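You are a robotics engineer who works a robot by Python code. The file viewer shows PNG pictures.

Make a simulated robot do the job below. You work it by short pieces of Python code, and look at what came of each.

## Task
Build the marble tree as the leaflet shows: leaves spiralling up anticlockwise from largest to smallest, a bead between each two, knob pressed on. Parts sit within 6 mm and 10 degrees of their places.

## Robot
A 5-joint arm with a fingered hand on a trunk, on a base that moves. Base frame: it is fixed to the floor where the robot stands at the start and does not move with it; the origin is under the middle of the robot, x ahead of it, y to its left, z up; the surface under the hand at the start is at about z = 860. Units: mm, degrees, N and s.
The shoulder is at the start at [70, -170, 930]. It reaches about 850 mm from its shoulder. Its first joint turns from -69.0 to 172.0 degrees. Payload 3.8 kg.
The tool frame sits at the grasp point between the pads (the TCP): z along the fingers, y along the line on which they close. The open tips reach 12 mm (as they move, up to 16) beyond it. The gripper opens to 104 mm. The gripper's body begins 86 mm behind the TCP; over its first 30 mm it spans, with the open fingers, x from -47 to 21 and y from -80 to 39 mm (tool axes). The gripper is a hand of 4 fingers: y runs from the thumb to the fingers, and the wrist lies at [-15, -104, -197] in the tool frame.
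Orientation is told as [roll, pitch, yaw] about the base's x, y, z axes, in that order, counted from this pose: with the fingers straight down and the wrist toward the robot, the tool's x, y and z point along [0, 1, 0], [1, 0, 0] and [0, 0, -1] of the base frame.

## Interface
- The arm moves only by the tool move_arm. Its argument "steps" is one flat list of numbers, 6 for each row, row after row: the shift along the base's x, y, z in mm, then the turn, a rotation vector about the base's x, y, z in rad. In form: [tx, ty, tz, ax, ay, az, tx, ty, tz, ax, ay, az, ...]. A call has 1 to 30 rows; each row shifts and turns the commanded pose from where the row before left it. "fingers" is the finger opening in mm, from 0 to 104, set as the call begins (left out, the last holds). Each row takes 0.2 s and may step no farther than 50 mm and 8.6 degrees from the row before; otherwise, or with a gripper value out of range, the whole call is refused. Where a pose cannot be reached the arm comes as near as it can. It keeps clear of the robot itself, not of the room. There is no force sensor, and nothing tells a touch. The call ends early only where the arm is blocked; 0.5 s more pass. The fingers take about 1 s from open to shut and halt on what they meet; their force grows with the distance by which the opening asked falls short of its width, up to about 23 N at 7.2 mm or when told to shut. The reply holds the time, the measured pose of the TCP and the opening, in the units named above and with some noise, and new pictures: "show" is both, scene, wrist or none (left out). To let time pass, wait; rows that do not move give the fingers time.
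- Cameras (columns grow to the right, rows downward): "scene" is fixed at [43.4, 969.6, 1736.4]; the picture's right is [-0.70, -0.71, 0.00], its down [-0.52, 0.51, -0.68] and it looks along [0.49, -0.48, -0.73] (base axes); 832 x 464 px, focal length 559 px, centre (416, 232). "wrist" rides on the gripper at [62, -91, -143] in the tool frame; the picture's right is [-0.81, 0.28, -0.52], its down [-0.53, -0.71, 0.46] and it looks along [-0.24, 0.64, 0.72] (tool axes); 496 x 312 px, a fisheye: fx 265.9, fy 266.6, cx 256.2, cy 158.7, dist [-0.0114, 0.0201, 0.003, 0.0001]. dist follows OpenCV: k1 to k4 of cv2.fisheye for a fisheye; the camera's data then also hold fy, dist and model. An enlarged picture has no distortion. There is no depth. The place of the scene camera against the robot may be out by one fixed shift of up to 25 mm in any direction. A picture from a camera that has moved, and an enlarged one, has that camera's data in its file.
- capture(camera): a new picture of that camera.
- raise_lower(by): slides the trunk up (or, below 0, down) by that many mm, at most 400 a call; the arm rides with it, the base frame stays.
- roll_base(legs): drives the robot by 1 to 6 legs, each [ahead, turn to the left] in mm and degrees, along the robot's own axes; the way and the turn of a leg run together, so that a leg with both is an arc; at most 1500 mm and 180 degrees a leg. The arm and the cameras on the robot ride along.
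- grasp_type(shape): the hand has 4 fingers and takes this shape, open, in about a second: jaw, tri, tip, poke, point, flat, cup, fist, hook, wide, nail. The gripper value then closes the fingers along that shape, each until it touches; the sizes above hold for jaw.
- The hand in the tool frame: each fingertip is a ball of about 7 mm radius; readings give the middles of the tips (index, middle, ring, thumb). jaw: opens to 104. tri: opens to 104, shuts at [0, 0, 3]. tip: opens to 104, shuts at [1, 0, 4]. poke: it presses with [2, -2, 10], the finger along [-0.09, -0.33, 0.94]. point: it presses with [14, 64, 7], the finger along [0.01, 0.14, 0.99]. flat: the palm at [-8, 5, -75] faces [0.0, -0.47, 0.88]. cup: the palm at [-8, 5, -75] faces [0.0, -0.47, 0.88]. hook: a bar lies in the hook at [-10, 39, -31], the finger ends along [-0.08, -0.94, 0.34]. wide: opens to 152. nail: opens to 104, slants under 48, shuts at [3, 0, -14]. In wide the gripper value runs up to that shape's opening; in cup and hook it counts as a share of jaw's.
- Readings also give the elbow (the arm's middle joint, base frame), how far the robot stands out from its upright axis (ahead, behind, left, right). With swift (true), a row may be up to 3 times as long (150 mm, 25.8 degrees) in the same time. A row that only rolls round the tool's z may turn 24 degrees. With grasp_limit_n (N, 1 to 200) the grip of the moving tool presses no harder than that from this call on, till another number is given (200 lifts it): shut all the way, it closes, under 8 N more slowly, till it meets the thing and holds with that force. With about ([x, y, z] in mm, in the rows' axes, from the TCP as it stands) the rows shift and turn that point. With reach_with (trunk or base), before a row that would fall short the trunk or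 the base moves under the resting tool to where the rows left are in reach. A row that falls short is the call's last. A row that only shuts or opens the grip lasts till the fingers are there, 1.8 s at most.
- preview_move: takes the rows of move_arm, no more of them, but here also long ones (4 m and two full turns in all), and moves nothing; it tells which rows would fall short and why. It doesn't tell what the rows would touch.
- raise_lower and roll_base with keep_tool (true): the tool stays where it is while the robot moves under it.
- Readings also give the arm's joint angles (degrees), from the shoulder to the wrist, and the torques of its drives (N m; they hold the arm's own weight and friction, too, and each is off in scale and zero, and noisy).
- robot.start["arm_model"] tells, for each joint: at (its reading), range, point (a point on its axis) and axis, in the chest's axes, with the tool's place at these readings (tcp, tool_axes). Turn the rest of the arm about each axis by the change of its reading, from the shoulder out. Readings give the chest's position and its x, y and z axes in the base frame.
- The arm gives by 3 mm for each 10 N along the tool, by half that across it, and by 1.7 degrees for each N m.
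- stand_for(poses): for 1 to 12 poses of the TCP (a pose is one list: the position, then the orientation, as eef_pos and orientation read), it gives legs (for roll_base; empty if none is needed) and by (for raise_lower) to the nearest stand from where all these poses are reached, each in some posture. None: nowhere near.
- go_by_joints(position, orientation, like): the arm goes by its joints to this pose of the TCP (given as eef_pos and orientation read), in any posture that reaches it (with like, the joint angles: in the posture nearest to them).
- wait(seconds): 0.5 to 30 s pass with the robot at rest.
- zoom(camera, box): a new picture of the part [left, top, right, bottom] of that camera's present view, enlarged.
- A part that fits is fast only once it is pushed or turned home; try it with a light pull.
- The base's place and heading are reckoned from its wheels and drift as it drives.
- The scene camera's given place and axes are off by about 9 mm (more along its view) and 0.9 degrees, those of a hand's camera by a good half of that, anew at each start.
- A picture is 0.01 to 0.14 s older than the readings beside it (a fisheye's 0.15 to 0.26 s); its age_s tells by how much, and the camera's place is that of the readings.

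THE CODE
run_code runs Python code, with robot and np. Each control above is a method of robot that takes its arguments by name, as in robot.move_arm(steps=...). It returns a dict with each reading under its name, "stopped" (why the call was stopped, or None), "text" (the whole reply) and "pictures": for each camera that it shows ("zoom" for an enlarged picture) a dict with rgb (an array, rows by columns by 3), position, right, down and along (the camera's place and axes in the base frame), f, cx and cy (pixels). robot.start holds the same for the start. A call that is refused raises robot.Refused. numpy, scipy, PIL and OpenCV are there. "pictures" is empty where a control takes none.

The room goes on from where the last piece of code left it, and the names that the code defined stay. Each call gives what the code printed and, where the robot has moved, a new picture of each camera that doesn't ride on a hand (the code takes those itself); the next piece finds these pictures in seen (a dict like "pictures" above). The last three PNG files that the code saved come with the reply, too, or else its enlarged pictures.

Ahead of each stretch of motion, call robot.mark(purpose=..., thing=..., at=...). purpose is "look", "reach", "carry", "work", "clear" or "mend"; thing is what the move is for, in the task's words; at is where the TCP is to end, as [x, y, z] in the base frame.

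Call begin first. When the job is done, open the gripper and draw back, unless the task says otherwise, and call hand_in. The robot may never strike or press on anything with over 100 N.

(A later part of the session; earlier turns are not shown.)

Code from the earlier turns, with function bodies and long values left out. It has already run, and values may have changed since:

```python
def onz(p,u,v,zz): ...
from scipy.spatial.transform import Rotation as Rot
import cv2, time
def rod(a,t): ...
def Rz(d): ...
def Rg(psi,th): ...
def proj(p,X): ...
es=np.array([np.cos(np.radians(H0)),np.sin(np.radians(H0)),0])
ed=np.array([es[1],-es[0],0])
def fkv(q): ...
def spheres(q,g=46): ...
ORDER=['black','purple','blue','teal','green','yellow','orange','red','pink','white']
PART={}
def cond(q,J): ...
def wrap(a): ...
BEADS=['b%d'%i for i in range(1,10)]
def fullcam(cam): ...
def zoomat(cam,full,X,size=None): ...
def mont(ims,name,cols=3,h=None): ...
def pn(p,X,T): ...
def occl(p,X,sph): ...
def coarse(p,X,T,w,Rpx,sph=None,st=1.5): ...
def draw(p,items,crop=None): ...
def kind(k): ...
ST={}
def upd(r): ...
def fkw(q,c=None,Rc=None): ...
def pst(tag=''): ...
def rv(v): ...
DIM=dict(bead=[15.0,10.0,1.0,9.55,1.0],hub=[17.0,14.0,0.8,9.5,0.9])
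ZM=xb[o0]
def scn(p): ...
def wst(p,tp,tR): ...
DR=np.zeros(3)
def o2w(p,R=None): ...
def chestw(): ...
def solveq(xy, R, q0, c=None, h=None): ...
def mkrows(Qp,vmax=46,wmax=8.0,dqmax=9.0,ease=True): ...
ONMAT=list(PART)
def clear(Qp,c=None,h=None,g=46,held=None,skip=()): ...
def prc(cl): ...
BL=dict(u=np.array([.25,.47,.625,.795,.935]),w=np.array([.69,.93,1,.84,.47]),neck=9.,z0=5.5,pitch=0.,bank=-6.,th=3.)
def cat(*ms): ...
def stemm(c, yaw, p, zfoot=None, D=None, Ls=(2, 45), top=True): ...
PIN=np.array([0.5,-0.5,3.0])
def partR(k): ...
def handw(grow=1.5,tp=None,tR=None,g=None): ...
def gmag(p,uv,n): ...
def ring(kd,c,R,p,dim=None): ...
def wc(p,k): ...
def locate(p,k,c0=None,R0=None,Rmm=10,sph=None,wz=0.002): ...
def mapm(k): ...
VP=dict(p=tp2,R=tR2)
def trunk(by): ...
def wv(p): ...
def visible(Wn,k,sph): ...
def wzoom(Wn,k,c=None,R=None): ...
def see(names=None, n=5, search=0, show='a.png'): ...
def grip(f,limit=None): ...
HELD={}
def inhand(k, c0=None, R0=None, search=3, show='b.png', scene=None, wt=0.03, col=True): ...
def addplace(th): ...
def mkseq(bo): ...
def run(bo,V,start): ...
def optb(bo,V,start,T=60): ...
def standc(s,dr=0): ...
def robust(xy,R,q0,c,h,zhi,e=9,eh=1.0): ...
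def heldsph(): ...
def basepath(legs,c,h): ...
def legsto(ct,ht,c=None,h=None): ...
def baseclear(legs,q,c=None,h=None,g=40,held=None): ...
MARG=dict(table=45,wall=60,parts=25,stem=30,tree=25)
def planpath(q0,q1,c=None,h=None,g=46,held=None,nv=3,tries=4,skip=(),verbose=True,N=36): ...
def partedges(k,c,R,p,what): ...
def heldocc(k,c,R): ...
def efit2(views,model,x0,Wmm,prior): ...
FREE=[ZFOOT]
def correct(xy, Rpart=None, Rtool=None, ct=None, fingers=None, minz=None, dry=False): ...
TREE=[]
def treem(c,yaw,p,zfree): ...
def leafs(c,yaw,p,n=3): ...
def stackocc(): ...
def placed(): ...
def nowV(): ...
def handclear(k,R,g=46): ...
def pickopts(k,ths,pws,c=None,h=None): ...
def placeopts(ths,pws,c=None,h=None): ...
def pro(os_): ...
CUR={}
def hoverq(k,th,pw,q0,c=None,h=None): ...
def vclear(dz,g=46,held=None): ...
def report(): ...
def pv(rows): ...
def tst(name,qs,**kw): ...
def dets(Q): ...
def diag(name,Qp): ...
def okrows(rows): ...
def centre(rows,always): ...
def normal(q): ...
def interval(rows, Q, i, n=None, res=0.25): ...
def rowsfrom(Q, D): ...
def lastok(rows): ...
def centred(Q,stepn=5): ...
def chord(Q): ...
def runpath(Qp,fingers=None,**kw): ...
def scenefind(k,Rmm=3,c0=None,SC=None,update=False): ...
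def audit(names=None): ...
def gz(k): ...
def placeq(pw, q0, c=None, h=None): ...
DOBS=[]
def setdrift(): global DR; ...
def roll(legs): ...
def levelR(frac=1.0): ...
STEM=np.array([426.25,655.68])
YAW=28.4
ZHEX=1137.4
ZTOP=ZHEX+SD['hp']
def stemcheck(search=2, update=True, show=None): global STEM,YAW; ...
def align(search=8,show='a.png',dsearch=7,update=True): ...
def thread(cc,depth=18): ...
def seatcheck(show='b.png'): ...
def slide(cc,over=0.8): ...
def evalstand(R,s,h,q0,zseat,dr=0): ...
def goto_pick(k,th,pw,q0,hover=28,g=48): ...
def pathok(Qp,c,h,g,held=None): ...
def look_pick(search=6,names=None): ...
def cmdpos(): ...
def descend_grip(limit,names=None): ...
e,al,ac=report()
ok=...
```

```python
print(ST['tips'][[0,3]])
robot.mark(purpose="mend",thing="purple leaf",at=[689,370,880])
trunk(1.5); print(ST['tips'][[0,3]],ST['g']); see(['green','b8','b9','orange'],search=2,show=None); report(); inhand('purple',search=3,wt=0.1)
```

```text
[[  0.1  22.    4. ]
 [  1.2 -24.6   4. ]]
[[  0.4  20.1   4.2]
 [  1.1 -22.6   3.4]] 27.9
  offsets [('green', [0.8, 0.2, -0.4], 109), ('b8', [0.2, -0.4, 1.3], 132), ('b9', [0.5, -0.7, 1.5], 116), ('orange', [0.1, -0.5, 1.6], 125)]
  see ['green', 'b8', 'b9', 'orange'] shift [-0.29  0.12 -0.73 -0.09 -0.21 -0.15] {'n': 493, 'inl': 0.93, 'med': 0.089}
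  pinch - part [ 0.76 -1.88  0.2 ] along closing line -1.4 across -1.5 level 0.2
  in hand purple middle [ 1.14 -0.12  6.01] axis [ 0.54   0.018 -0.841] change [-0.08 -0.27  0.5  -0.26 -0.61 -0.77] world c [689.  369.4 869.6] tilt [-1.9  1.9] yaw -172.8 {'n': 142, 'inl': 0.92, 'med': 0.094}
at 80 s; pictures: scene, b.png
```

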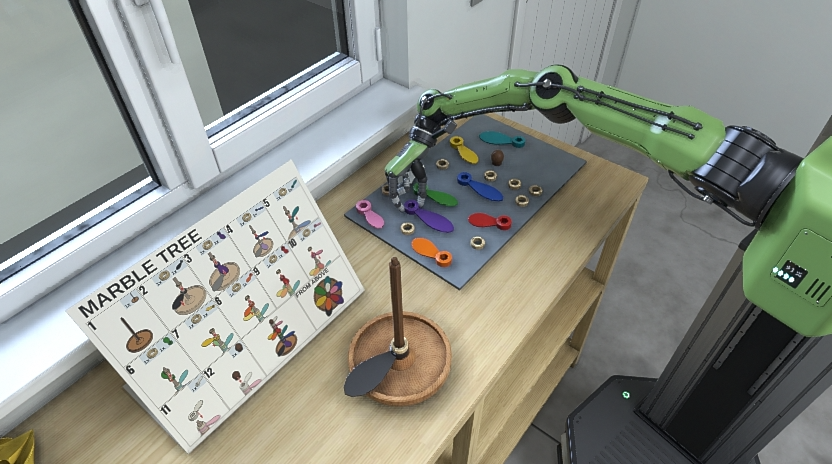

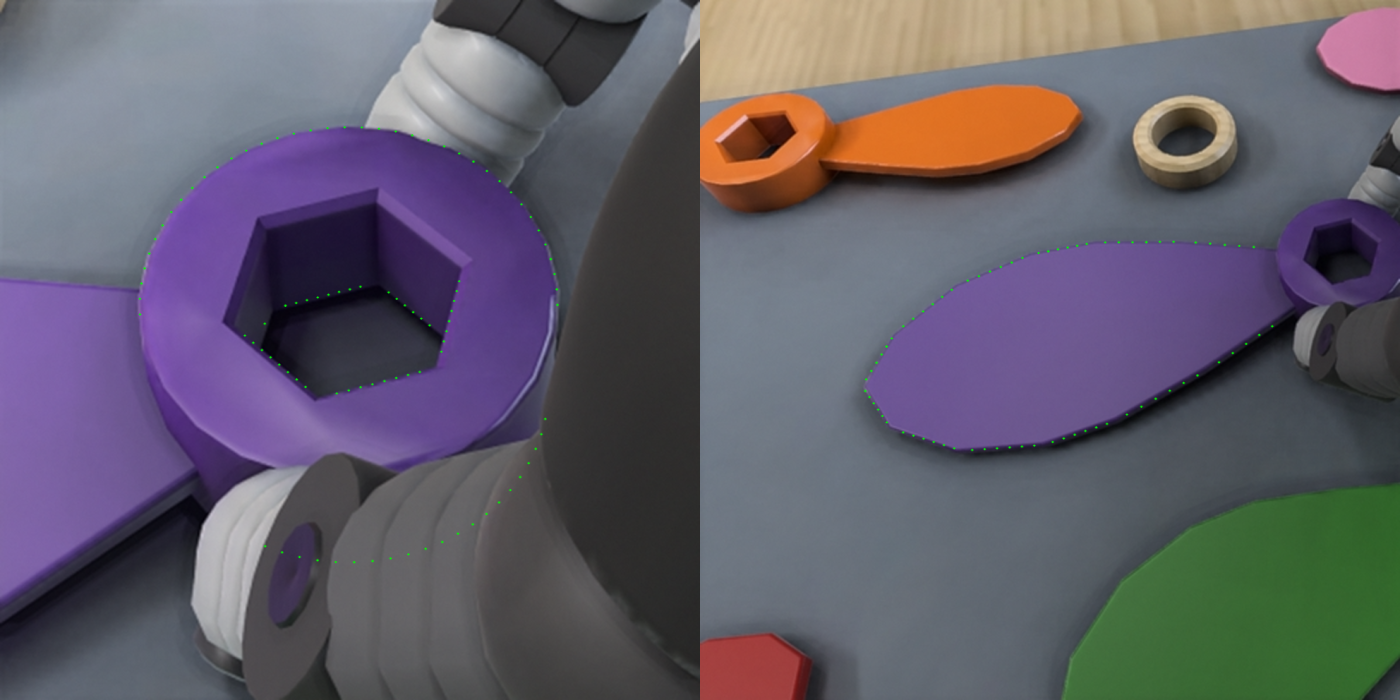

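```python
def gz(k): return ZM+(11.0 if k in ORDER else 9.9 if k in BEADS else 24)
def arcto(s,ht):
    c,h=chestw(); t=wrap(ht-h); u=basepath([[100,t]],c,h)[-1][0]-c; L=100*(s-c@es)/(u@es); return [[float(L),float(t)]]
def endof(legs):
    c,h=chestw(); return basepath(legs,c,h)[-1]
robot.mark(purpose="carry",thing="purple leaf",at=[426,656,935]); ONMAT.remove('purple')
legs=arcto(-188,115); ce,he=endof(legs); print(legs,ce@es,ce@ed)
q2,zc,Rt=placeq(None,[80,50,35,-73,55],ce,he); print(q2,zc,robust(STEM,Rt,q2,ce,he,ZTOP+30))
trunk(max(zc+30-ST['c'][2],50)); pst(); inhand('purple',search=2,wt=0.1,show=None)
prc(baseclear(legs,ST['q'],g=34,held=heldsph())); ce,he=endof(legs)
q2,zc,Rt=placeq(None,q2,ce,he); print(q2,ce[2]-zc); Qp=planpath(ST['q'],q2,ce,he,g=34,held=heldsph())
```

```text
[[-320.9571227820065, 30.783892010095144]] -187.99923187736078 9.539754684810113
[ 82.51366336  48.8826741   39.24668558 -75.92013776  53.57289011] 1180.9520601849604 (np.float64(33.3), (1185, 1234))
 t 81.0 tcp [685.3 379.9 931. ] psi 66.1 th 29.9 lev -0.1 q [-45.3  87.4  37.4  63.  121.2] chest [ -19.2  122.7 1240.7] h 85.42 g 28.3 | fk err [ 1.6  1.1 -0.6] [ 0.  -0.2 -0.1] stopped None
  in hand purple middle [ 0.96 -0.23  6.32] axis [ 0.556  0.011 -0.831] change [ 0.05  0.09 -0.36 -0.11 -1.13  0.43] world c [689.1 369.3 919.3] tilt [-3.1  2. ] yaw -172.3 {'n': 142, 'inl': 0.86, 'med': 0.09}
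{'table': (29, 0.0), 'wall': (46, 0.0), 'parts': (19, 0.59), 'stem': (230, 1.0), 'tree': (163, 1.0), 'base': (64, 1.0)}
[ 83.43546014  48.90389024  38.64548601 -75.57120009  54.09418198] 64.83110870825112
  path 20 rows, 510 mm (straight 407), worst penalty 0.1 {'table': (29, 0.0), 'wall': (86, 0.43), 'parts': (30, 0.0), 'stem': (30, 0.58), 'tree': (78, 0.43)}
at 81 s; pictures: scene, 812_zoom.png, 813_zoom.png
```

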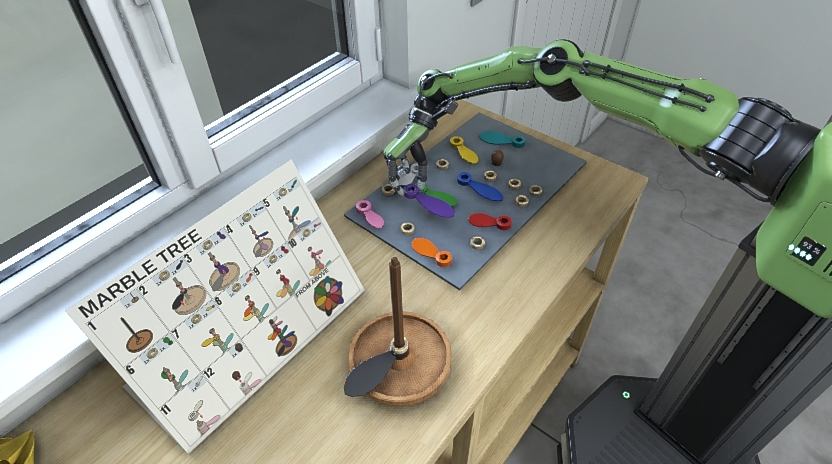

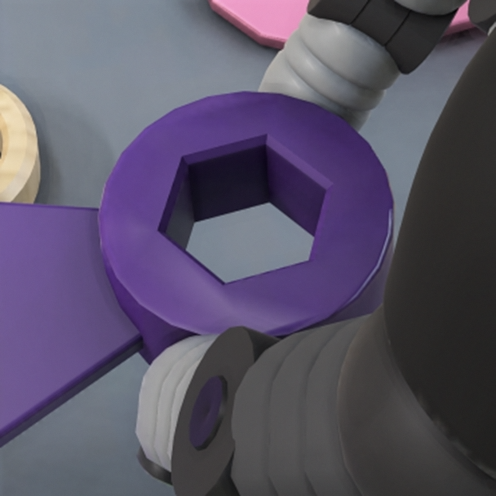

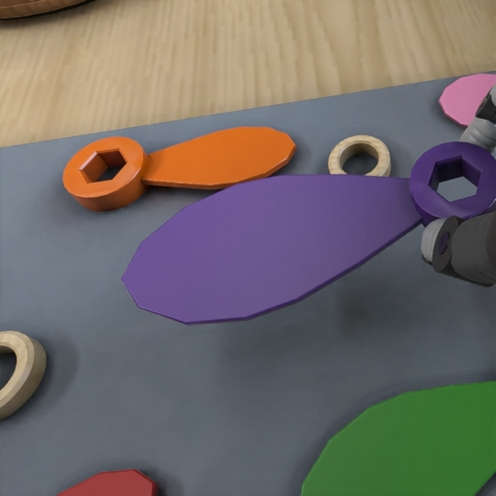

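```python
def see(names=None,n=5,search=0,show='a.png'):
    WF=fullcam('wrist'); Wn=wv(WF); sph=handw(0,VP['p'],VP['R'])
    if HELD: sph=np.vstack([sph,heldocc(HELD['k'],VP['p']+VP['R']@HELD['c'],VP['R']@HELD['R'])])
    if names is None:
        cs=[(np.linalg.norm(np.r_[PART[k]['p'],ZM]-Wn['position'])/v*(1.2 if k in ORDER else 1),k) for k in ONMAT if k!='knob' for v in [visible(Wn,k,sph)] if v>0.5]
        names=[k for _,k in sorted(cs)[:n]]
    pics={k:wzoom(Wn,k) for k in names}; pics={k:p for k,p in pics.items() if p is not None}
    if not pics: print('  nothing in view'); return None
    x0=np.zeros(6); ds=[]
    if search:
        for k,p in pics.items():
            o=locate(wc(wv(p),k),k,Rmm=search,sph=sph,wz=0.02); ds.append((o['info']['inl']*o['info']['n'],o['c']-np.r_[PART[k]['p'],ZM],k))
        good=np.array([d for s,d,k in ds if s>0.6*max(z_[0] for z_ in ds)]); x0[:3]=-np.median(good,0)
    tp,tR=VP['p'],VP['R']; e0=np.degrees(Rot.from_matrix(tR@(Rz(DR[2])@ST['R']).T).as_rotvec()); vs=[]
    for k,p in pics.items(): v=wc(wst(p,tp,tR),k); v['tag']=k; vs.append(v)
    def mod(x,p):
        A=rv(x[3:6]); t=tp+x[:3]; X,T,w=mapm(p['tag'])({'position':A@(p['position']-tp)+t}); return (X-t)@A+tp,T@A,w
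    x,info,sd=efit2([(v,sph) for v in vs],mod,x0,(2.5,1.5,1,.7,.55),lambda x:np.r_[(x[:3]-x0[:3])*.03,(x[3:6]+e0)*[1.,1.,.3]])
    VP.update(p=tp+x[:3],R=rv(x[3:6])@tR); print('  see shift',x[:3].round(2),(x[3:]+e0).round(2),info,'sd',sd[:3].round(2),('spread %.1f'%np.abs(good+x0[:3]).max()) if search else '')
    if show: mont([draw(v,[mod(x,v)]) for v in vs][:6],show,5,330)
    return info
roll(legs); pst(); see(search=12); setdrift()
```

```text
rolled: asked s,d,h -189 9 115.0 odometry -188 6 115.0
 t 83.3 tcp [511.8 392.4 931.2] psi 97.0 th 30.1 lev -0.2 q [-45.2  87.4  37.2  63.1 121.2] chest [  37.5 -188.5 1240.7] h 116.21 g 28.3 | fk err [ 0.7  0.9 -1. ] [-0.1  0.1  0.1] stopped None
  see shift [ 3.42 -6.44  0.6 ] [ 0.03  0.03 -0.  ] ['b9:134/134'] sd [0.66 0.35 0.51] spread 0.0
  drift [ 1.77 -0.77 -1.34] base s,d,h -193 8 114.9 residual [ 0.1 -0.2  0.1]
at 83 s; pictures: scene, a.png
```

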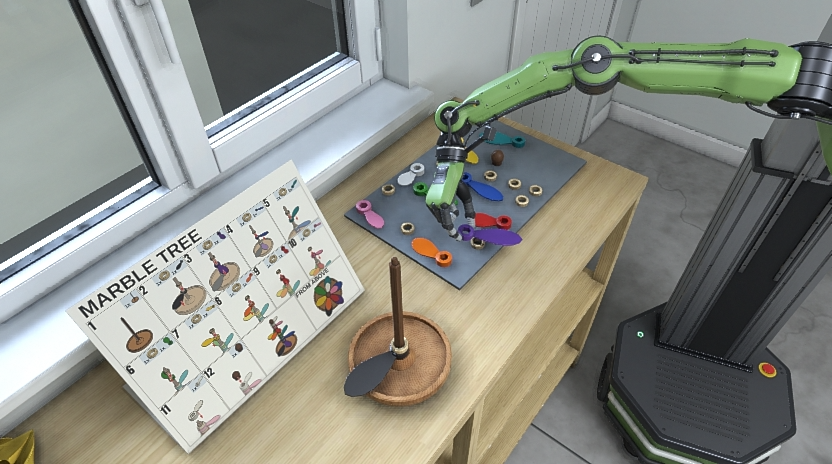

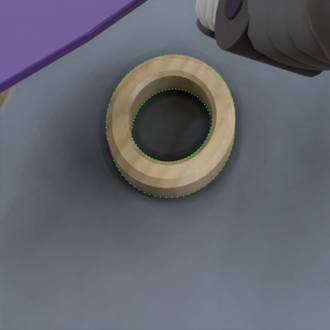

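```python
E0=np.zeros(6)
def rowsfrom(Q,D):
    p,R,_,_=fkv(Q); A=ST['Rc']; p=p@A.T; R=A@R; D=np.vstack([np.zeros(6),D+E0])
    p=p+D[:,:3]; R=Rot.from_rotvec(D[:,3:]).as_matrix()@R
    return np.c_[np.diff(p,axis=0),Rot.from_matrix(R[1:]@R[:-1].transpose(0,2,1)).as_rotvec()]
def runpath(Qp,fingers=None,**kw):
    for f in (1,.87,.75,.65):
        rows,Q=mkrows(Qp,vmax=45*f,wmax=7.8*f,dqmax=10*f)
        if np.abs(chord(Q)).max()<0.9: break
    p0,R0=fkw(Qp[0]); n=len(rows); cuts=np.linspace(0,n,(n-1)//30+2).round().astype(int); offs=[]
    for a_,b_ in zip(cuts[:-1],cuts[1:]):
        rr=rows[a_:b_]; E0[:]=0
        if n>4: E0[:3]=np.clip(fkw(Q[a_])[0]-cmdpos(),-4,4)*0.8
        if n>4 or not okrows(rr): rr,e=centred(Q[a_:b_+1],4); offs.append(e)
        if rr is None or not okrows(rr): print('PREVIEW',offs,pv(rows[a_:b_] if rr is None else rr)); return False
        if n<=4: rr=np.vstack([rr,np.zeros((1,6))])
        a=dict(steps=rr.ravel().tolist(),**kw)
        if fingers is not None: a['fingers']=fingers
        r=upd(robot.move_arm(**a)); short=[k for k in r if k.startswith('out of reach')]
        if r['stopped'] or short:
            print('STOPPED',r['stopped'],[r[k] for k in short],offs); pf,Rf=fkw(ST['q']); VP['p'],VP['R']=o2w((pf+ST['p'])/2,ST['R']); return False
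    A=Rz(DR[2]); p1,R1=fkw(Qp[-1]); dR=A@R1@R0.T@A.T
    if n>4: pf,Rf=fkw(ST['q']); VP['p'],VP['R']=o2w((pf+ST['p'])/2,ST['R'])
    else: VP['p']=VP['p']+A@(p1-p0); VP['R']=dR@VP['R']
    print('  moved',n,'rows',E0[:3].round(1),'band',[[x[0] for x in o] for o in offs],'q err',(ST['q']-Qp[-1]).round(1)); return True
def goto_place(pw,q0,minhover=14):
    q2,zc,Rt=placeq(pw,q0); c,h=chestw(); print('  place q',q2.round(1),'hover %.0f'%(c[2]-zc))
    if c[2]-zc<minhover: print('  TOO LOW'); return False
    g=ST['g']+4; Qp=planpath(ST['q'],q2,g=g,held=heldsph())
    return pathok(Qp,c,h,g,heldsph()) and runpath(Qp)
stemcheck()
ok=goto_place(None,q2); pst()
if ok: cc,RR=align(search=12); setdrift()
```

```text
stem moved by [-0.13  0.   -0.18] ['s:123/131']
  place q [ 83.1  48.6  37.1 -73.8  54.4] hover 55
  path 23 rows, 532 mm (straight 403), worst penalty 0.0 {'table': (30, 0.0), 'wall': (91, 0.38), 'parts': (29, 0.0), 'stem': (30, 0.56), 'tree': (52, 0.47)}
  moved 22 rows [-0.7 -0.5 -0.2] band [[0.6, 0.6, -0.3, 0.3, 0.9, -0.3]] q err [-0.3  0.   0.5 -0.3  0.2]
 t 88.1 tcp [ 410.6  663.  1215.1] psi 27.0 th 33.7 lev 0.7 q [ 82.8  48.6  37.6 -74.1  54.6] chest [  37.5 -187.6 1241.3] h 116.22 g 27.2 | fk err [-0.2  0.2 -1.1] [-0.  -0.  -0.1] stopped None
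  align: depth -0.8 (189/176) hand shift [-2.   2.3  0.6] [-0.33  0.03 -0.16] in-hand change [ 0.1 -0.3 -0.1] [-2.1 -0.5 -1.7] ['shub:77/81', 'whub:72/73', 'wstem:49/73', 'sstem:7/7', 'sblade:59/61', 'wblade:52/70']
  part - stem xy [-2.69  2.57] underside over peg top 56.0 tilt [-0.5  2.2] yaw off -1.8 sd [0.18 0.16 0.25 0.32 0.22]
  drift [ 1.02  0.11 -1.31] base s,d,h -191 8 114.9 residual [-1.   1.2  0.6]
at 88 s; pictures: scene, a.png
```

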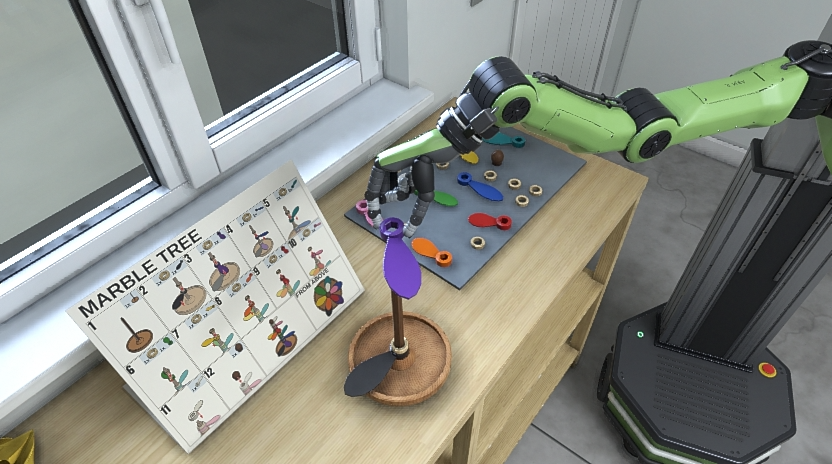

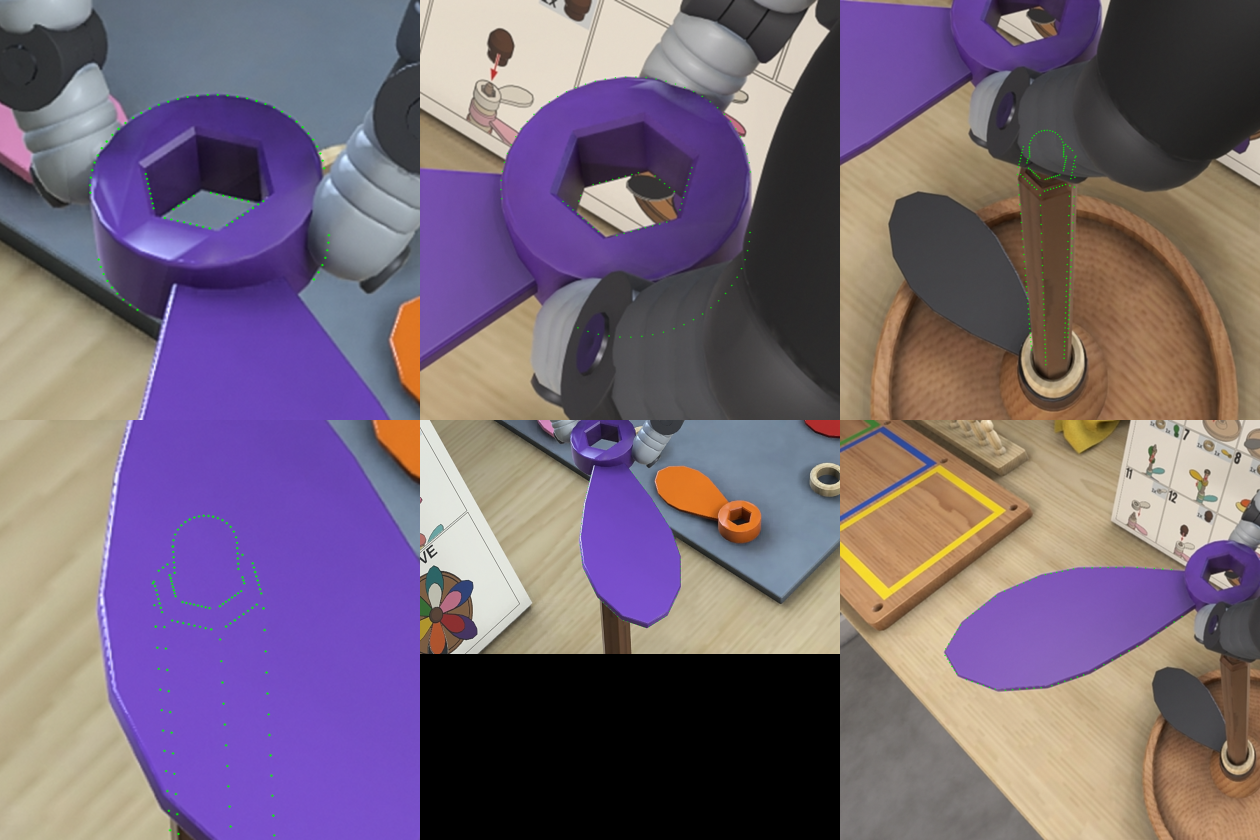

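```python
Wn=wv(fullcam('wrist')); sc_=np.r_[STEM,ZHEX]; v=wv(zoomat('wrist',Wn,sc_-[0,0,70],80))
mont([draw(v,[treem(sc_,YAW,v,ZHEX-FREE[0]-5)])],'a.png',h=1000)
```

```text
at 88 s; pictures: a.png
```

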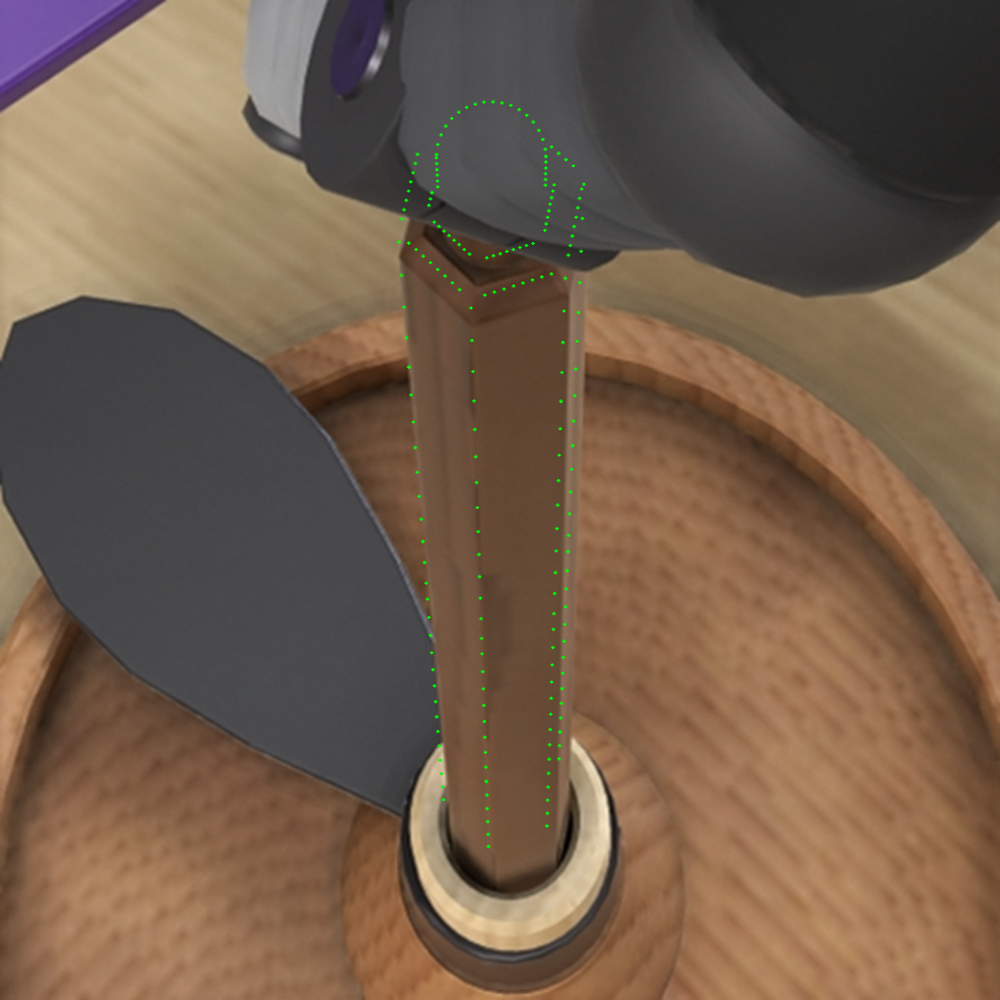

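```python
def hid_cyl(cam,X,c,R,Ro,Ri,H):
    a=(X-c)@R; d=(cam-c)@R-a; d=d/np.maximum(d[:,2:3],1e-6); z0=np.maximum(-a[:,2],0)+0.0; z1=H-a[:,2]
    dd=(d[:,:2]**2).sum(1); t=np.clip(-(a[:,:2]*d[:,:2]).sum(1)/dd,z0,np.maximum(z1,z0)); r=lambda t:np.linalg.norm(a[:,:2]+d[:,:2]*t[:,None],axis=1)
    return (z1>z0+0.3)&(r(t)<Ro)&(np.maximum(r(z0),r(z1))>Ri)
def hid_blade(cam,X,k,c,R,m=1.5):
    Rb=R@rod([1,0,0],np.radians(BL['bank'])); cb=c+R@[0,0,BL['z0']]; a=(X-cb)@Rb; d=(cam-cb)@Rb-a; t=-a[:,2]/d[:,2]; P=a+d*t[:,None]
    L,W=PART[k]['L'],PART[k]['W']; hw=np.interp(P[:,0],np.r_[13,13+BL['u']*(L-13),L+m],np.r_[8,BL['w']*W,0],left=-9,right=-9)
    return (a[:,2]<-2.5)&(np.abs(P[:,1])<hw+m)
def hid_part(cam,X,k,c,R,m=0.8):
    if k=='knob': return hid_cyl(cam,X,c,R,14+m,-1,14)|hid_cyl(cam,X,c+R@[0,0,12],R,17+m,-1,26)
    Ro,Hh=DIM[kind(k)][:2]; o=hid_cyl(cam,X,c,R,Ro+m,(9.55 if k in BEADS else 8.5)-m,Hh)
    return o|hid_blade(cam,X,k,c,R) if k in ORDER else o
_occl=occl
def occl(p,X,sph):
    if isinstance(sph,tuple):
        o=_occl(p,X,sph[0])
        for f in sph[1:]: o=o|f(p['position'],X)
        return o
    return _occl(p,X,sph)
def treeparts(c,yaw): return [(k,c+Rz(yaw)@cc,Rz(yaw)@RR) for k,cc,RR in TREE]
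def treem(c,yaw,p,zfree,nr=3,wc_=None):
    cam=p['position']; ms=[stemm(c,yaw,p,None,Ls=(2,zfree*.5)),stemm(c,yaw,p,None,Ls=(zfree*.53,zfree),top=False)]; TP=treeparts(c,yaw)
    for j in range(max(len(TP)-nr,0),len(TP)):
        k,cc,RR=TP[j]; X,T,w=ring(kind(k),cc,RR,p); n=(len(w)-144)//2; X,T,w=X[:144+n],T[:144+n],w[:144+n]*.6
        if j<len(TP)-1: w[144:]=0
        ms.append((X,T,w))
    X,T,w=cat(*ms)
    if wc_ is not None and 'w' in wc_: return X,T,w*wc_['w']
    vis=np.ones(len(w),bool); i0=len(ms[0][0])+len(ms[1][0]); vis[i0:]=~hid_cyl(cam,X[i0:],c-[0,0,240],np.eye(3),9.0,-1,250)
    for k,cc,RR in TP[-6:]: vis&=~(hid_cyl(cam,X,cc,RR,DIM[kind(k)][0]-.9,9.5,DIM[kind(k)][1]-.9)|(hid_blade(cam,X,k,cc,RR) if k in ORDER else False))
    if wc_ is not None: wc_['w']=vis
    return X,T,w*vis
def align(search=8,show='a.png',dsearch=6,update=True):
    k=HELD['k']; lf=k in ORDER; tp,tR=VP['p'].copy(),VP['R'].copy(); SC=scn(fullcam('scene')); WF=fullcam('wrist')
    c=tp+tR@HELD['c']; R=tR@HELD['R']; sc_=np.r_[STEM,ZHEX]; tRr=Rz(DR[2])@ST['R']; e0=np.degrees(Rot.from_matrix(tR@tRr.T).as_rotvec())
    def V(p,tag,col=None): 
        if p is None: return None
        v=wc(scn(p) if tag[0]=='s' else wst(p,tp,tR),col); v['tag']=tag; v['cache']={}; return v
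    a=V(zoomat('scene',SC,c+[0,0,5 if k!='knob' else 15],125),'shub',k if lf else None)
    if search:
        X,T,w=cat(*[partedges(k,c,R,a,wh) for wh in (['hub','blade'] if lf else ['hub'])]); s=a['f']/((c-a['position'])@a['along'])
        d=coarse(a,X,T,w,search*s,None,st=1.5); sh=onz(a,*(proj(a,c)[0]+d),c[2])-c; tp=tp+sh; c=c+sh
    Wn=wst(WF,tp,tR); zfree=max(ZHEX-FREE[0]-5,3); below=max(ZHEX-c[2],0)
    vs=[a,V(zoomat('wrist',Wn,c+R@[0,0,7 if k!='knob' else 20],76),'whub',k if lf else None),V(zoomat('wrist',Wn,sc_-[0,0,min(zfree/2+12,65)+below],105),'wstem')]
    if lf: vs+=[V(zoomat('scene',SC,c+R@[PART[k]['L']*.55,0,7],160),'sblade',k),V(zoomat('wrist',Wn,c+R@[PART[k]['L']*.5,0,7],190),'wblade',k)]
    vs=[v for v in vs if v is not None]; hs=handw(-1,tp,tR); ho=(hs,lambda cam,X:hid_part(cam,X,k,c,R))
    hp=(hs,lambda cam,X:hid_cyl(cam,X,sc_-[0,0,240],np.eye(3),9.3,-1,240)|hid_cyl(cam,X,sc_,np.eye(3),5.5,-1,11.5))
    mid=np.array([0,0,7.])
    def pose(x): A=rv([x[9],x[10],x[11]*lf]); return c+R@mid+x[6:9]-A@R@mid,A@R
    def mod(x,p):
        tag=p['tag']; q=p
        if tag[0]=='w': A=rv(x[3:6]); t=tp+x[:3]; q={'position':A@(p['position']-tp)+t}
        if tag=='wstem':
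            if 'm' not in p['cache']: p['cache']['m']=treem(sc_,YAW,q,zfree)
            m=p['cache']['m']
        else: m=partedges(k,*pose(x),q,tag[1:])
        return ((m[0]-t)@A+tp,m[1]@A,m[2]) if tag[0]=='w' else m
    x0=np.zeros(12); VV={v['tag']:v for v in vs}; ds=''
    if dsearch:
        v=VV['wstem']; dr=c-a['position']; dr/=np.linalg.norm(dr); up=np.cross(dr,[0,0,1]); cand=[]
        X,T,w=mod(x0,v); m=(w>0)&~occl(v,X,ho); X,T,w=X[m],T[m],w[m]; uv,nn=pn(v,X,T)
        Jt=(proj(v,X-dr)-uv); ax=np.cross(v['position']-sc_,[0,0,1]); ax/=np.linalg.norm(ax); ay=np.cross([0,0,1],ax)
        Ja=[proj(v,(X-tp)@rv(e)+tp)-uv for e in (ax,ay)]
        G=np.stack(np.meshgrid(np.arange(-dsearch,dsearch+.01,.3),np.arange(-.9,.91,.1),np.arange(-.6,.61,.1)),-1).reshape(-1,3)
        sc=np.concatenate([(np.minimum(gmag(v,uv[None]+g[:,0,None,None]*Jt+g[:,1,None,None]*Ja[0]+g[:,2,None,None]*Ja[1],np.repeat(nn[None],len(g),0)),5)*w).sum(1) for g in np.array_split(G,6)])
        g=G[sc.argmax()]; x0[:3]=x0[6:9]=dr*g[0]; x0[3:6]=ax*g[1]+ay*g[2]; ds='search %s (%.0f/%.0f)'%(g.round(1),sc.max(),sc[np.abs(G[:,0]-g[0])>1.8].max())
    pri=lambda x:np.r_[x[:2]*.02,(x[2]-x0[2])*.03,(x[3:6]+e0)*[.8,.8,.7],(x[6:9]-x[:3])*.2,x[9:11]*.04,x[11]*.02+x[11]*(not lf)]
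    x,info,sd=efit2([(v,ho if v['tag']=='wstem' else hp) for v in vs],mod,x0,(1.5,1.1,.8,.6,.5),pri)
    shift=tp+x[:3]-VP['p']; cc,RR=pose(x); old=HELD['c'].copy(); tp2,tR2=tp+x[:3],rv(x[3:6])@tR; yaw=np.degrees(np.arctan2(RR[1,0],RR[0,0]))
    def shown(v):
        X,T,w=mod(x,v); return X,T,w*~occl(v,X,ho if v['tag']=='wstem' else hp)
    if show: mont([cv2.resize(draw(v,[shown(v)],None if v['tag'][0]=='w' else 150),(600,600),interpolation=cv2.INTER_AREA) for v in vs[:3]],show,3)
    print('  align:',ds,'hand shift',shift.round(1),(x[3:6]+e0).round(2),'in-hand change',(tR2.T@(cc-tp2)-old).round(1),x[9:12].round(1),info)
    print('  part - stem xy',(cc[:2]-STEM).round(2),'underside over peg top %.1f'%(cc[2]-ZTOP),'tilt',np.degrees(np.arcsin(RR[:2,2])).round(1),('yaw off %.1f'%wrap(yaw-YAW-60*(1+ORDER.index(k))) if lf else ''),'sd',sd[6:11].round(2))
    if update: VP.update(p=tp2,R=tR2); HELD.update(c=tR2.T@(cc-tp2),R=tR2.T@RR)
    CUR['info']=info
    return cc,RR
TREE[1]=(TREE[1][0],TREE[1][1]+[0,0,0.5],TREE[1][2])
DOBS.pop(); cc,RR=align(search=3); cc,RR=align(search=0,dsearch=3); setdrift()
```

```text
align: search [-0.6 -0.9 -0.2] (553/496) hand shift [ 0.4  0.2 -0.7] [ 0.53 -0.53  0.13] in-hand change [ 0.1 -0.4 -0.6] [ 0.2 -0.3  0.1] ['shub:76/79', 'whub:71/72', 'wstem:160/240', 'sblade:63/63', 'wblade:43/70']
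  part - stem xy [-2.51  2.55] underside over peg top 55.9 tilt [-0.8  2. ] yaw off -1.8 sd [0.13 0.12 0.18 0.31 0.22]
  align: search [-0. -0. -0.] (598/526) hand shift [0. 0. 0.] [ 0.53 -0.53  0.13] in-hand change [0. 0. 0.] [0. 0. 0.] ['shub:75/80', 'whub:71/72', 'wstem:158/233', 'sblade:62/65', 'wblade:43/70']
  part - stem xy [-2.51  2.55] underside over peg top 55.9 tilt [-0.8  2. ] yaw off -1.8 sd [0.13 0.12 0.18 0.31 0.22]
  drift [ 1.76 -0.31 -1.25] base s,d,h -192 9 115.0 residual [-0.6  1.3 -0.1]
at 88 s; pictures: a.png
```

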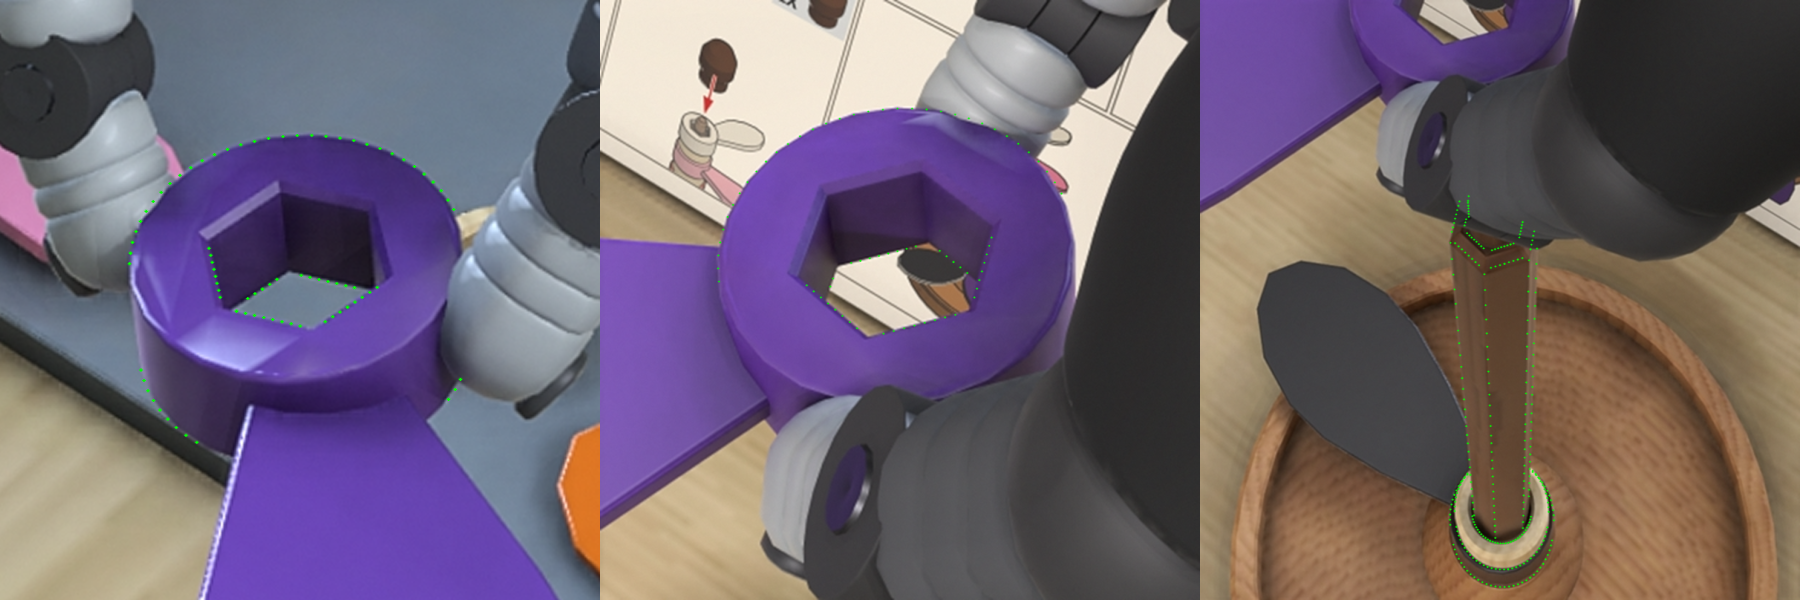

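```python
import inspect, time
print(cc,RR,FREE,ONMAT)
pst()
```

```text
[ 423.73907329  658.23012263 1204.48442677] [[-0.83470764 -0.55043757 -0.01399741]
 [ 0.54975823 -0.83454706  0.03480147]
 [-0.03094039  0.0208636   0.99931206]] [924.6] ['blue', 'teal', 'green', 'yellow', 'orange', 'red', 'pink', 'white', 'b2', 'b3', 'b4', 'b5', 'b6', 'b7', 'b8', 'b9', 'knob']
 t 88.1 tcp [ 410.6  663.  1215.1] psi 27.0 th 33.7 lev 0.7 q [ 82.8  48.6  37.6 -74.1  54.6] chest [  37.5 -187.6 1241.3] h 116.22 g 27.2 | fk err [-0.2  0.2 -1.1] [-0.  -0.  -0.1] stopped None
at 88 s; pictures: none, as the robot has not moved
```

```python
robot.mark(purpose="carry",thing="purple leaf",at=[*(STEM).round().tolist(),round(FREE[0]+11)])
ok=correct(STEM,levelR(0.8),minz=-35)
if ok:
    c_=VP['p']+VP['R']@HELD['c']; print('pred',c_-np.r_[STEM,ZTOP], ST['p'])
    cc,RR=align(search=3)
```

```text
correct by [ 2.73 -2.79] [1.6 0.7 1.4] dz 28.5 q [ 87.2  48.8  36.1 -74.3  51.9] margin 34.1
  moved 2 rows [0. 0. 0.] band [] q err [-0.5 -0.   0.3 -0.1  0.1]
pred [ 0.09637445 -0.38916988 84.79039253] [ 415.   657.8 1241.7]
  align: search [3.3 0.9 0.6] (678/627) hand shift [-1.5  0.9 -2.6] [-0.27  0.04 -0.42] in-hand change [-0.1  0.4  0.6] [-0.5  0.2 -0.1] ['shub:65/67', 'whub:73/74', 'wstem:171/243', 'sblade:62/65', 'wblade:54/70']
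  part - stem xy [-1.1   0.71] underside over peg top 81.6 tilt [0.1 0.9] yaw off -0.4 sd [0.12 0.11 0.16 0.3  0.2 ]
at 89 s; pictures: scene, a.png
```

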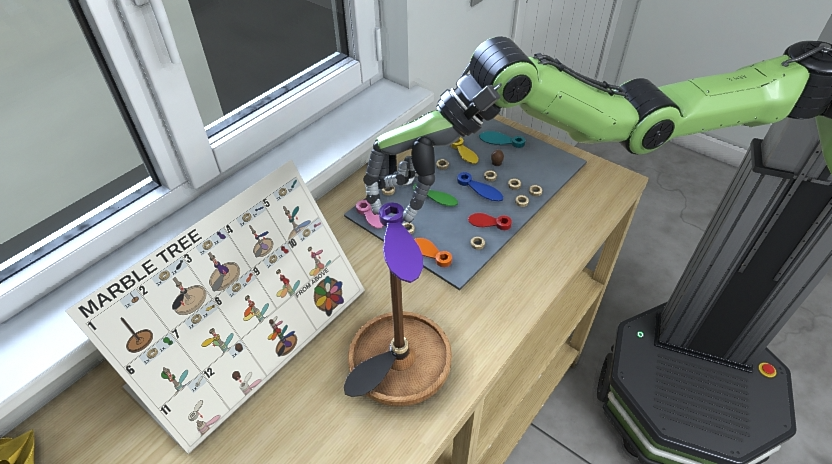

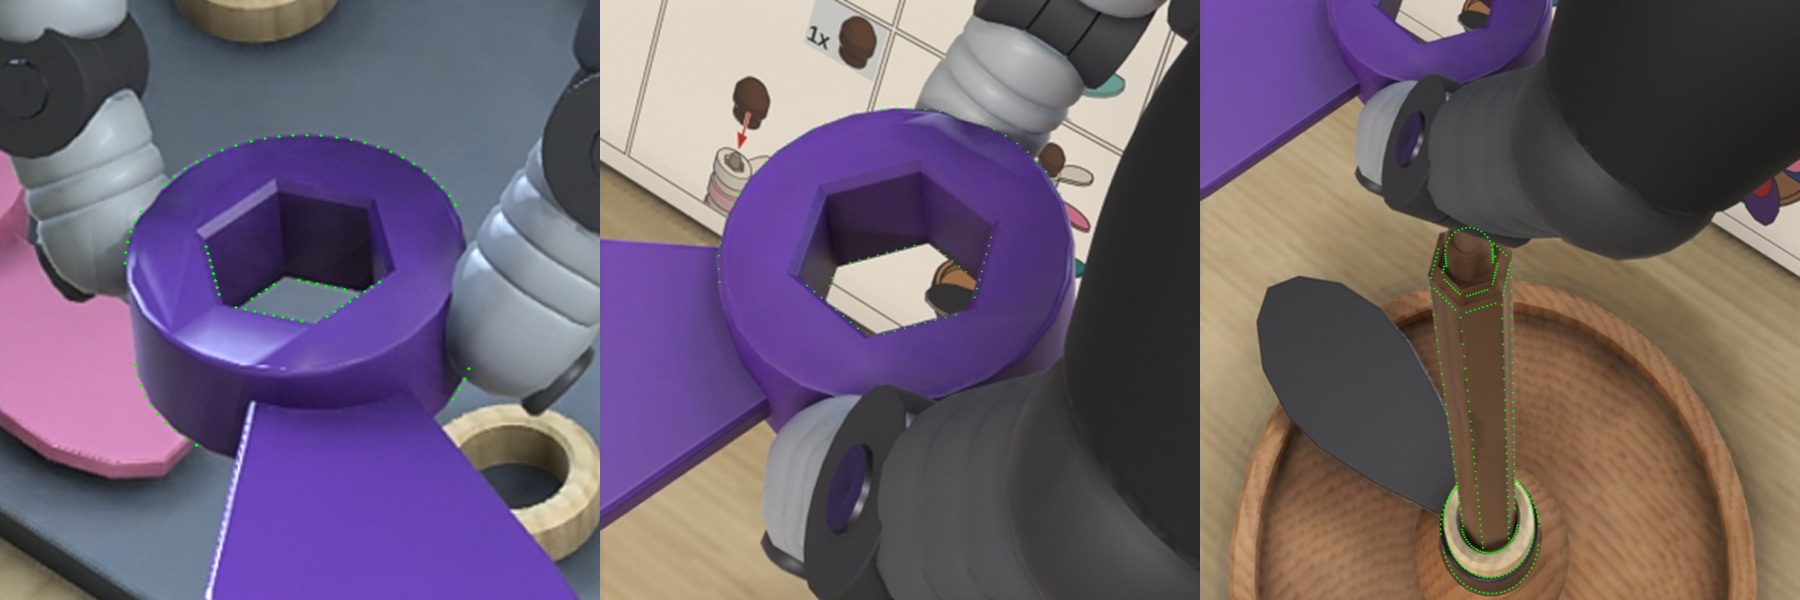

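```python
trunk(-(cc[2]-ZTOP-4))
cc,RR=align(search=3)
```

```text
align: search [-3.3 -0.7 -0.3] (535/514) hand shift [ 1.9 -0.3  2. ] [ 0.24 -0.11  0.35] in-hand change [ 0.2 -0.4 -0.5] [-0.  -0.4  0.6] ['shub:78/83', 'whub:73/74', 'wstem:145/188', 'sblade:66/69', 'wblade:50/70']
  part - stem xy [0.52 0.23] underside over peg top 6.5 tilt [-0.3  0.9] yaw off 0.1 sd [0.14 0.13 0.22 0.31 0.21]
at 90 s; pictures: scene, a.png
```

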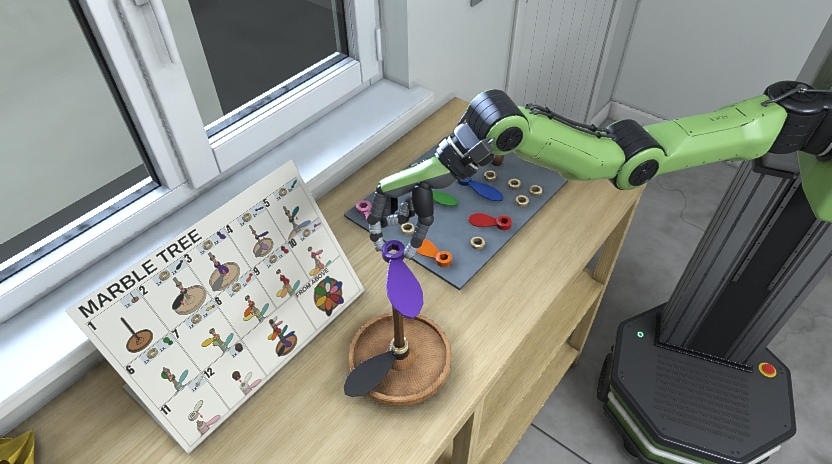

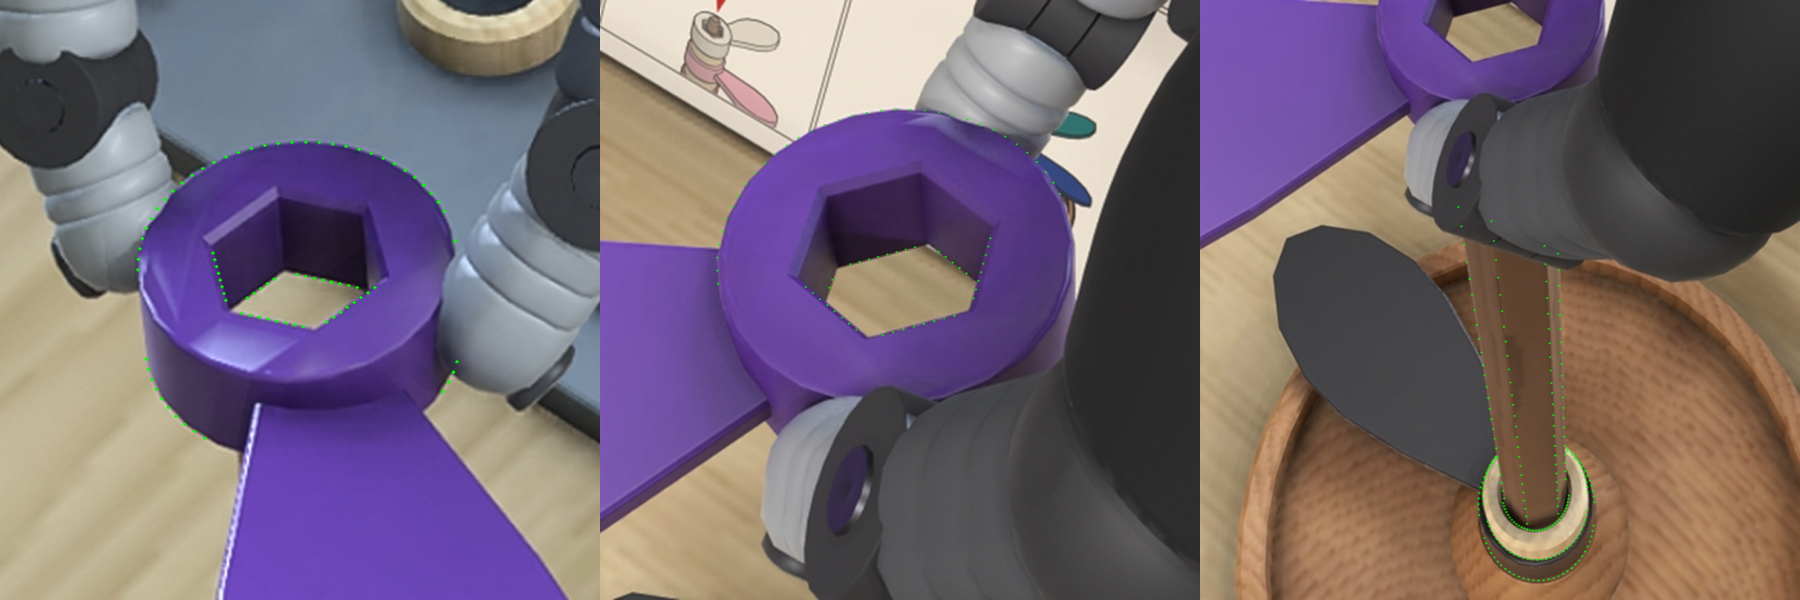

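```python
ok,cc=thread(cc)
```

```text
align: search [-1.  -0.3  0.1] (602/547) hand shift [ 0.   0.1 -0.1] [ 0.27 -0.12  0.45] in-hand change [-0.3 -0.5 -0.1] [ 0.8 -0.6  0.6] ['shub:34/38', 'whub:37/41', 'wstem:185/212', 'sblade:67/70', 'wblade:62/70']
  part - stem xy [ 0.25 -0.14] underside over peg top -29.4 tilt [-0.9  0.2] yaw off 0.8 sd [0.1  0.08 0.16 0.41 0.28]
  threaded slip 0.5 tilt 0.9 [14.72  0.22  4.04  0.77  0.08]
at 91 s; pictures: scene, a.png
```

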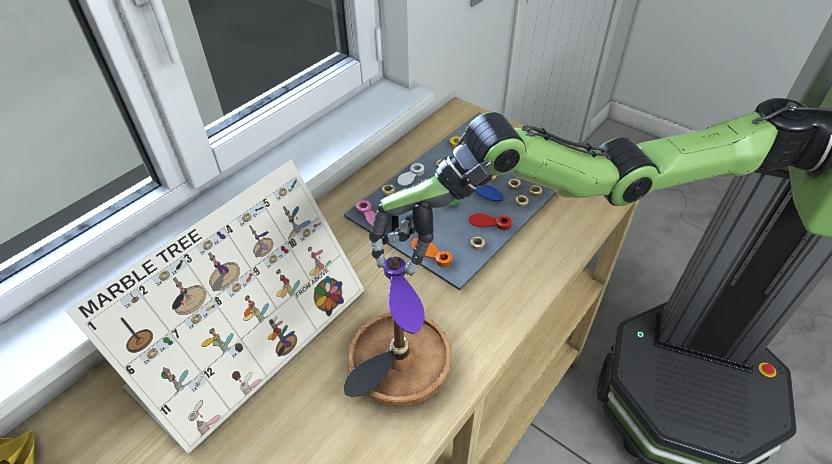

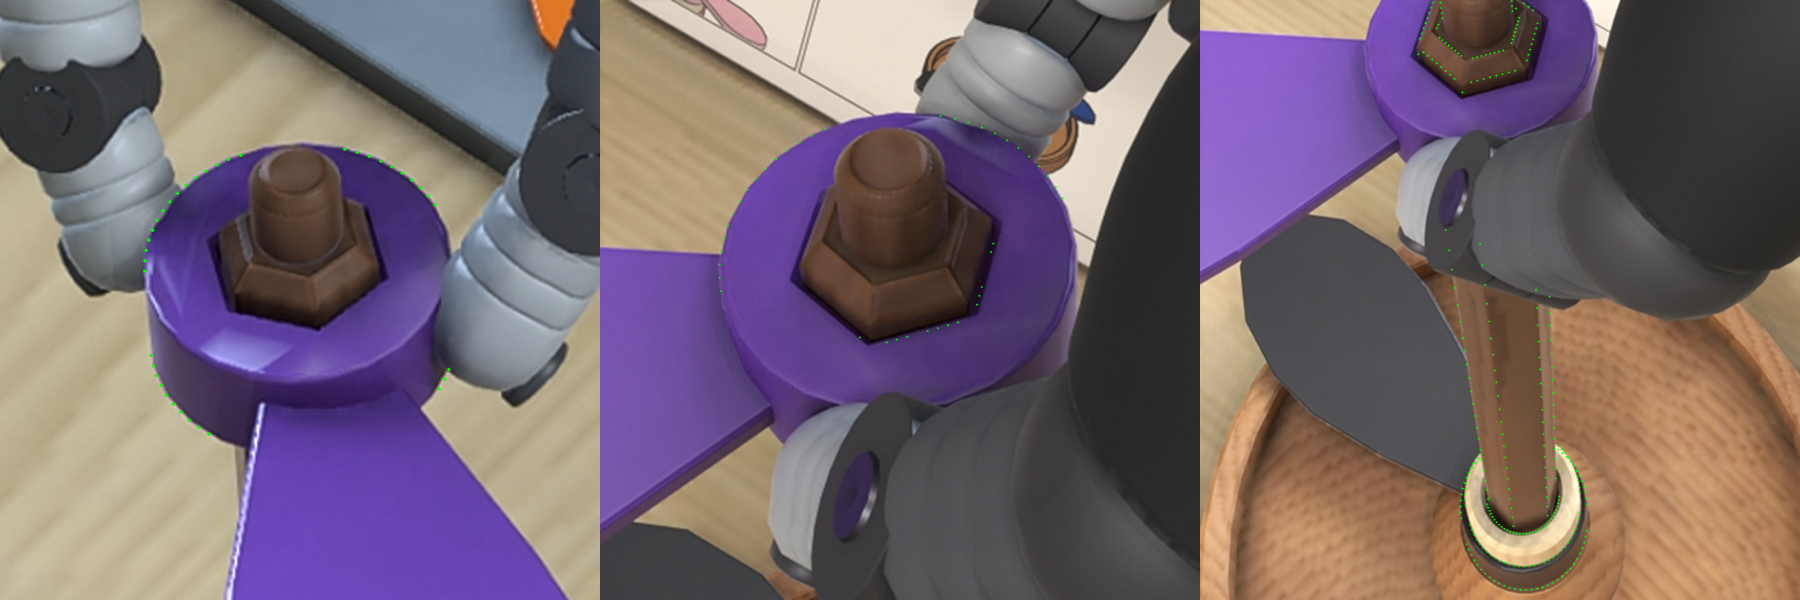

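```python
cl=vclear(-(cc[2]-FREE[0]+0.8),ST['g']+4)
gap=slide(cc)
```

```text
{'table': (24, 1.0), 'wall': (131, 1.0), 'parts': (147, 1.0), 'stem': (5, 0.0), 'tree': (2, 1.0)}
  slid [414.8 659.5 933.5] [14.31 -0.06  4.14  0.94  0.18] 25.9
  gap over seat 0.29 [ 0.03 -0.01] ['s:40/44']
at 94 s; pictures: scene, b.png
```

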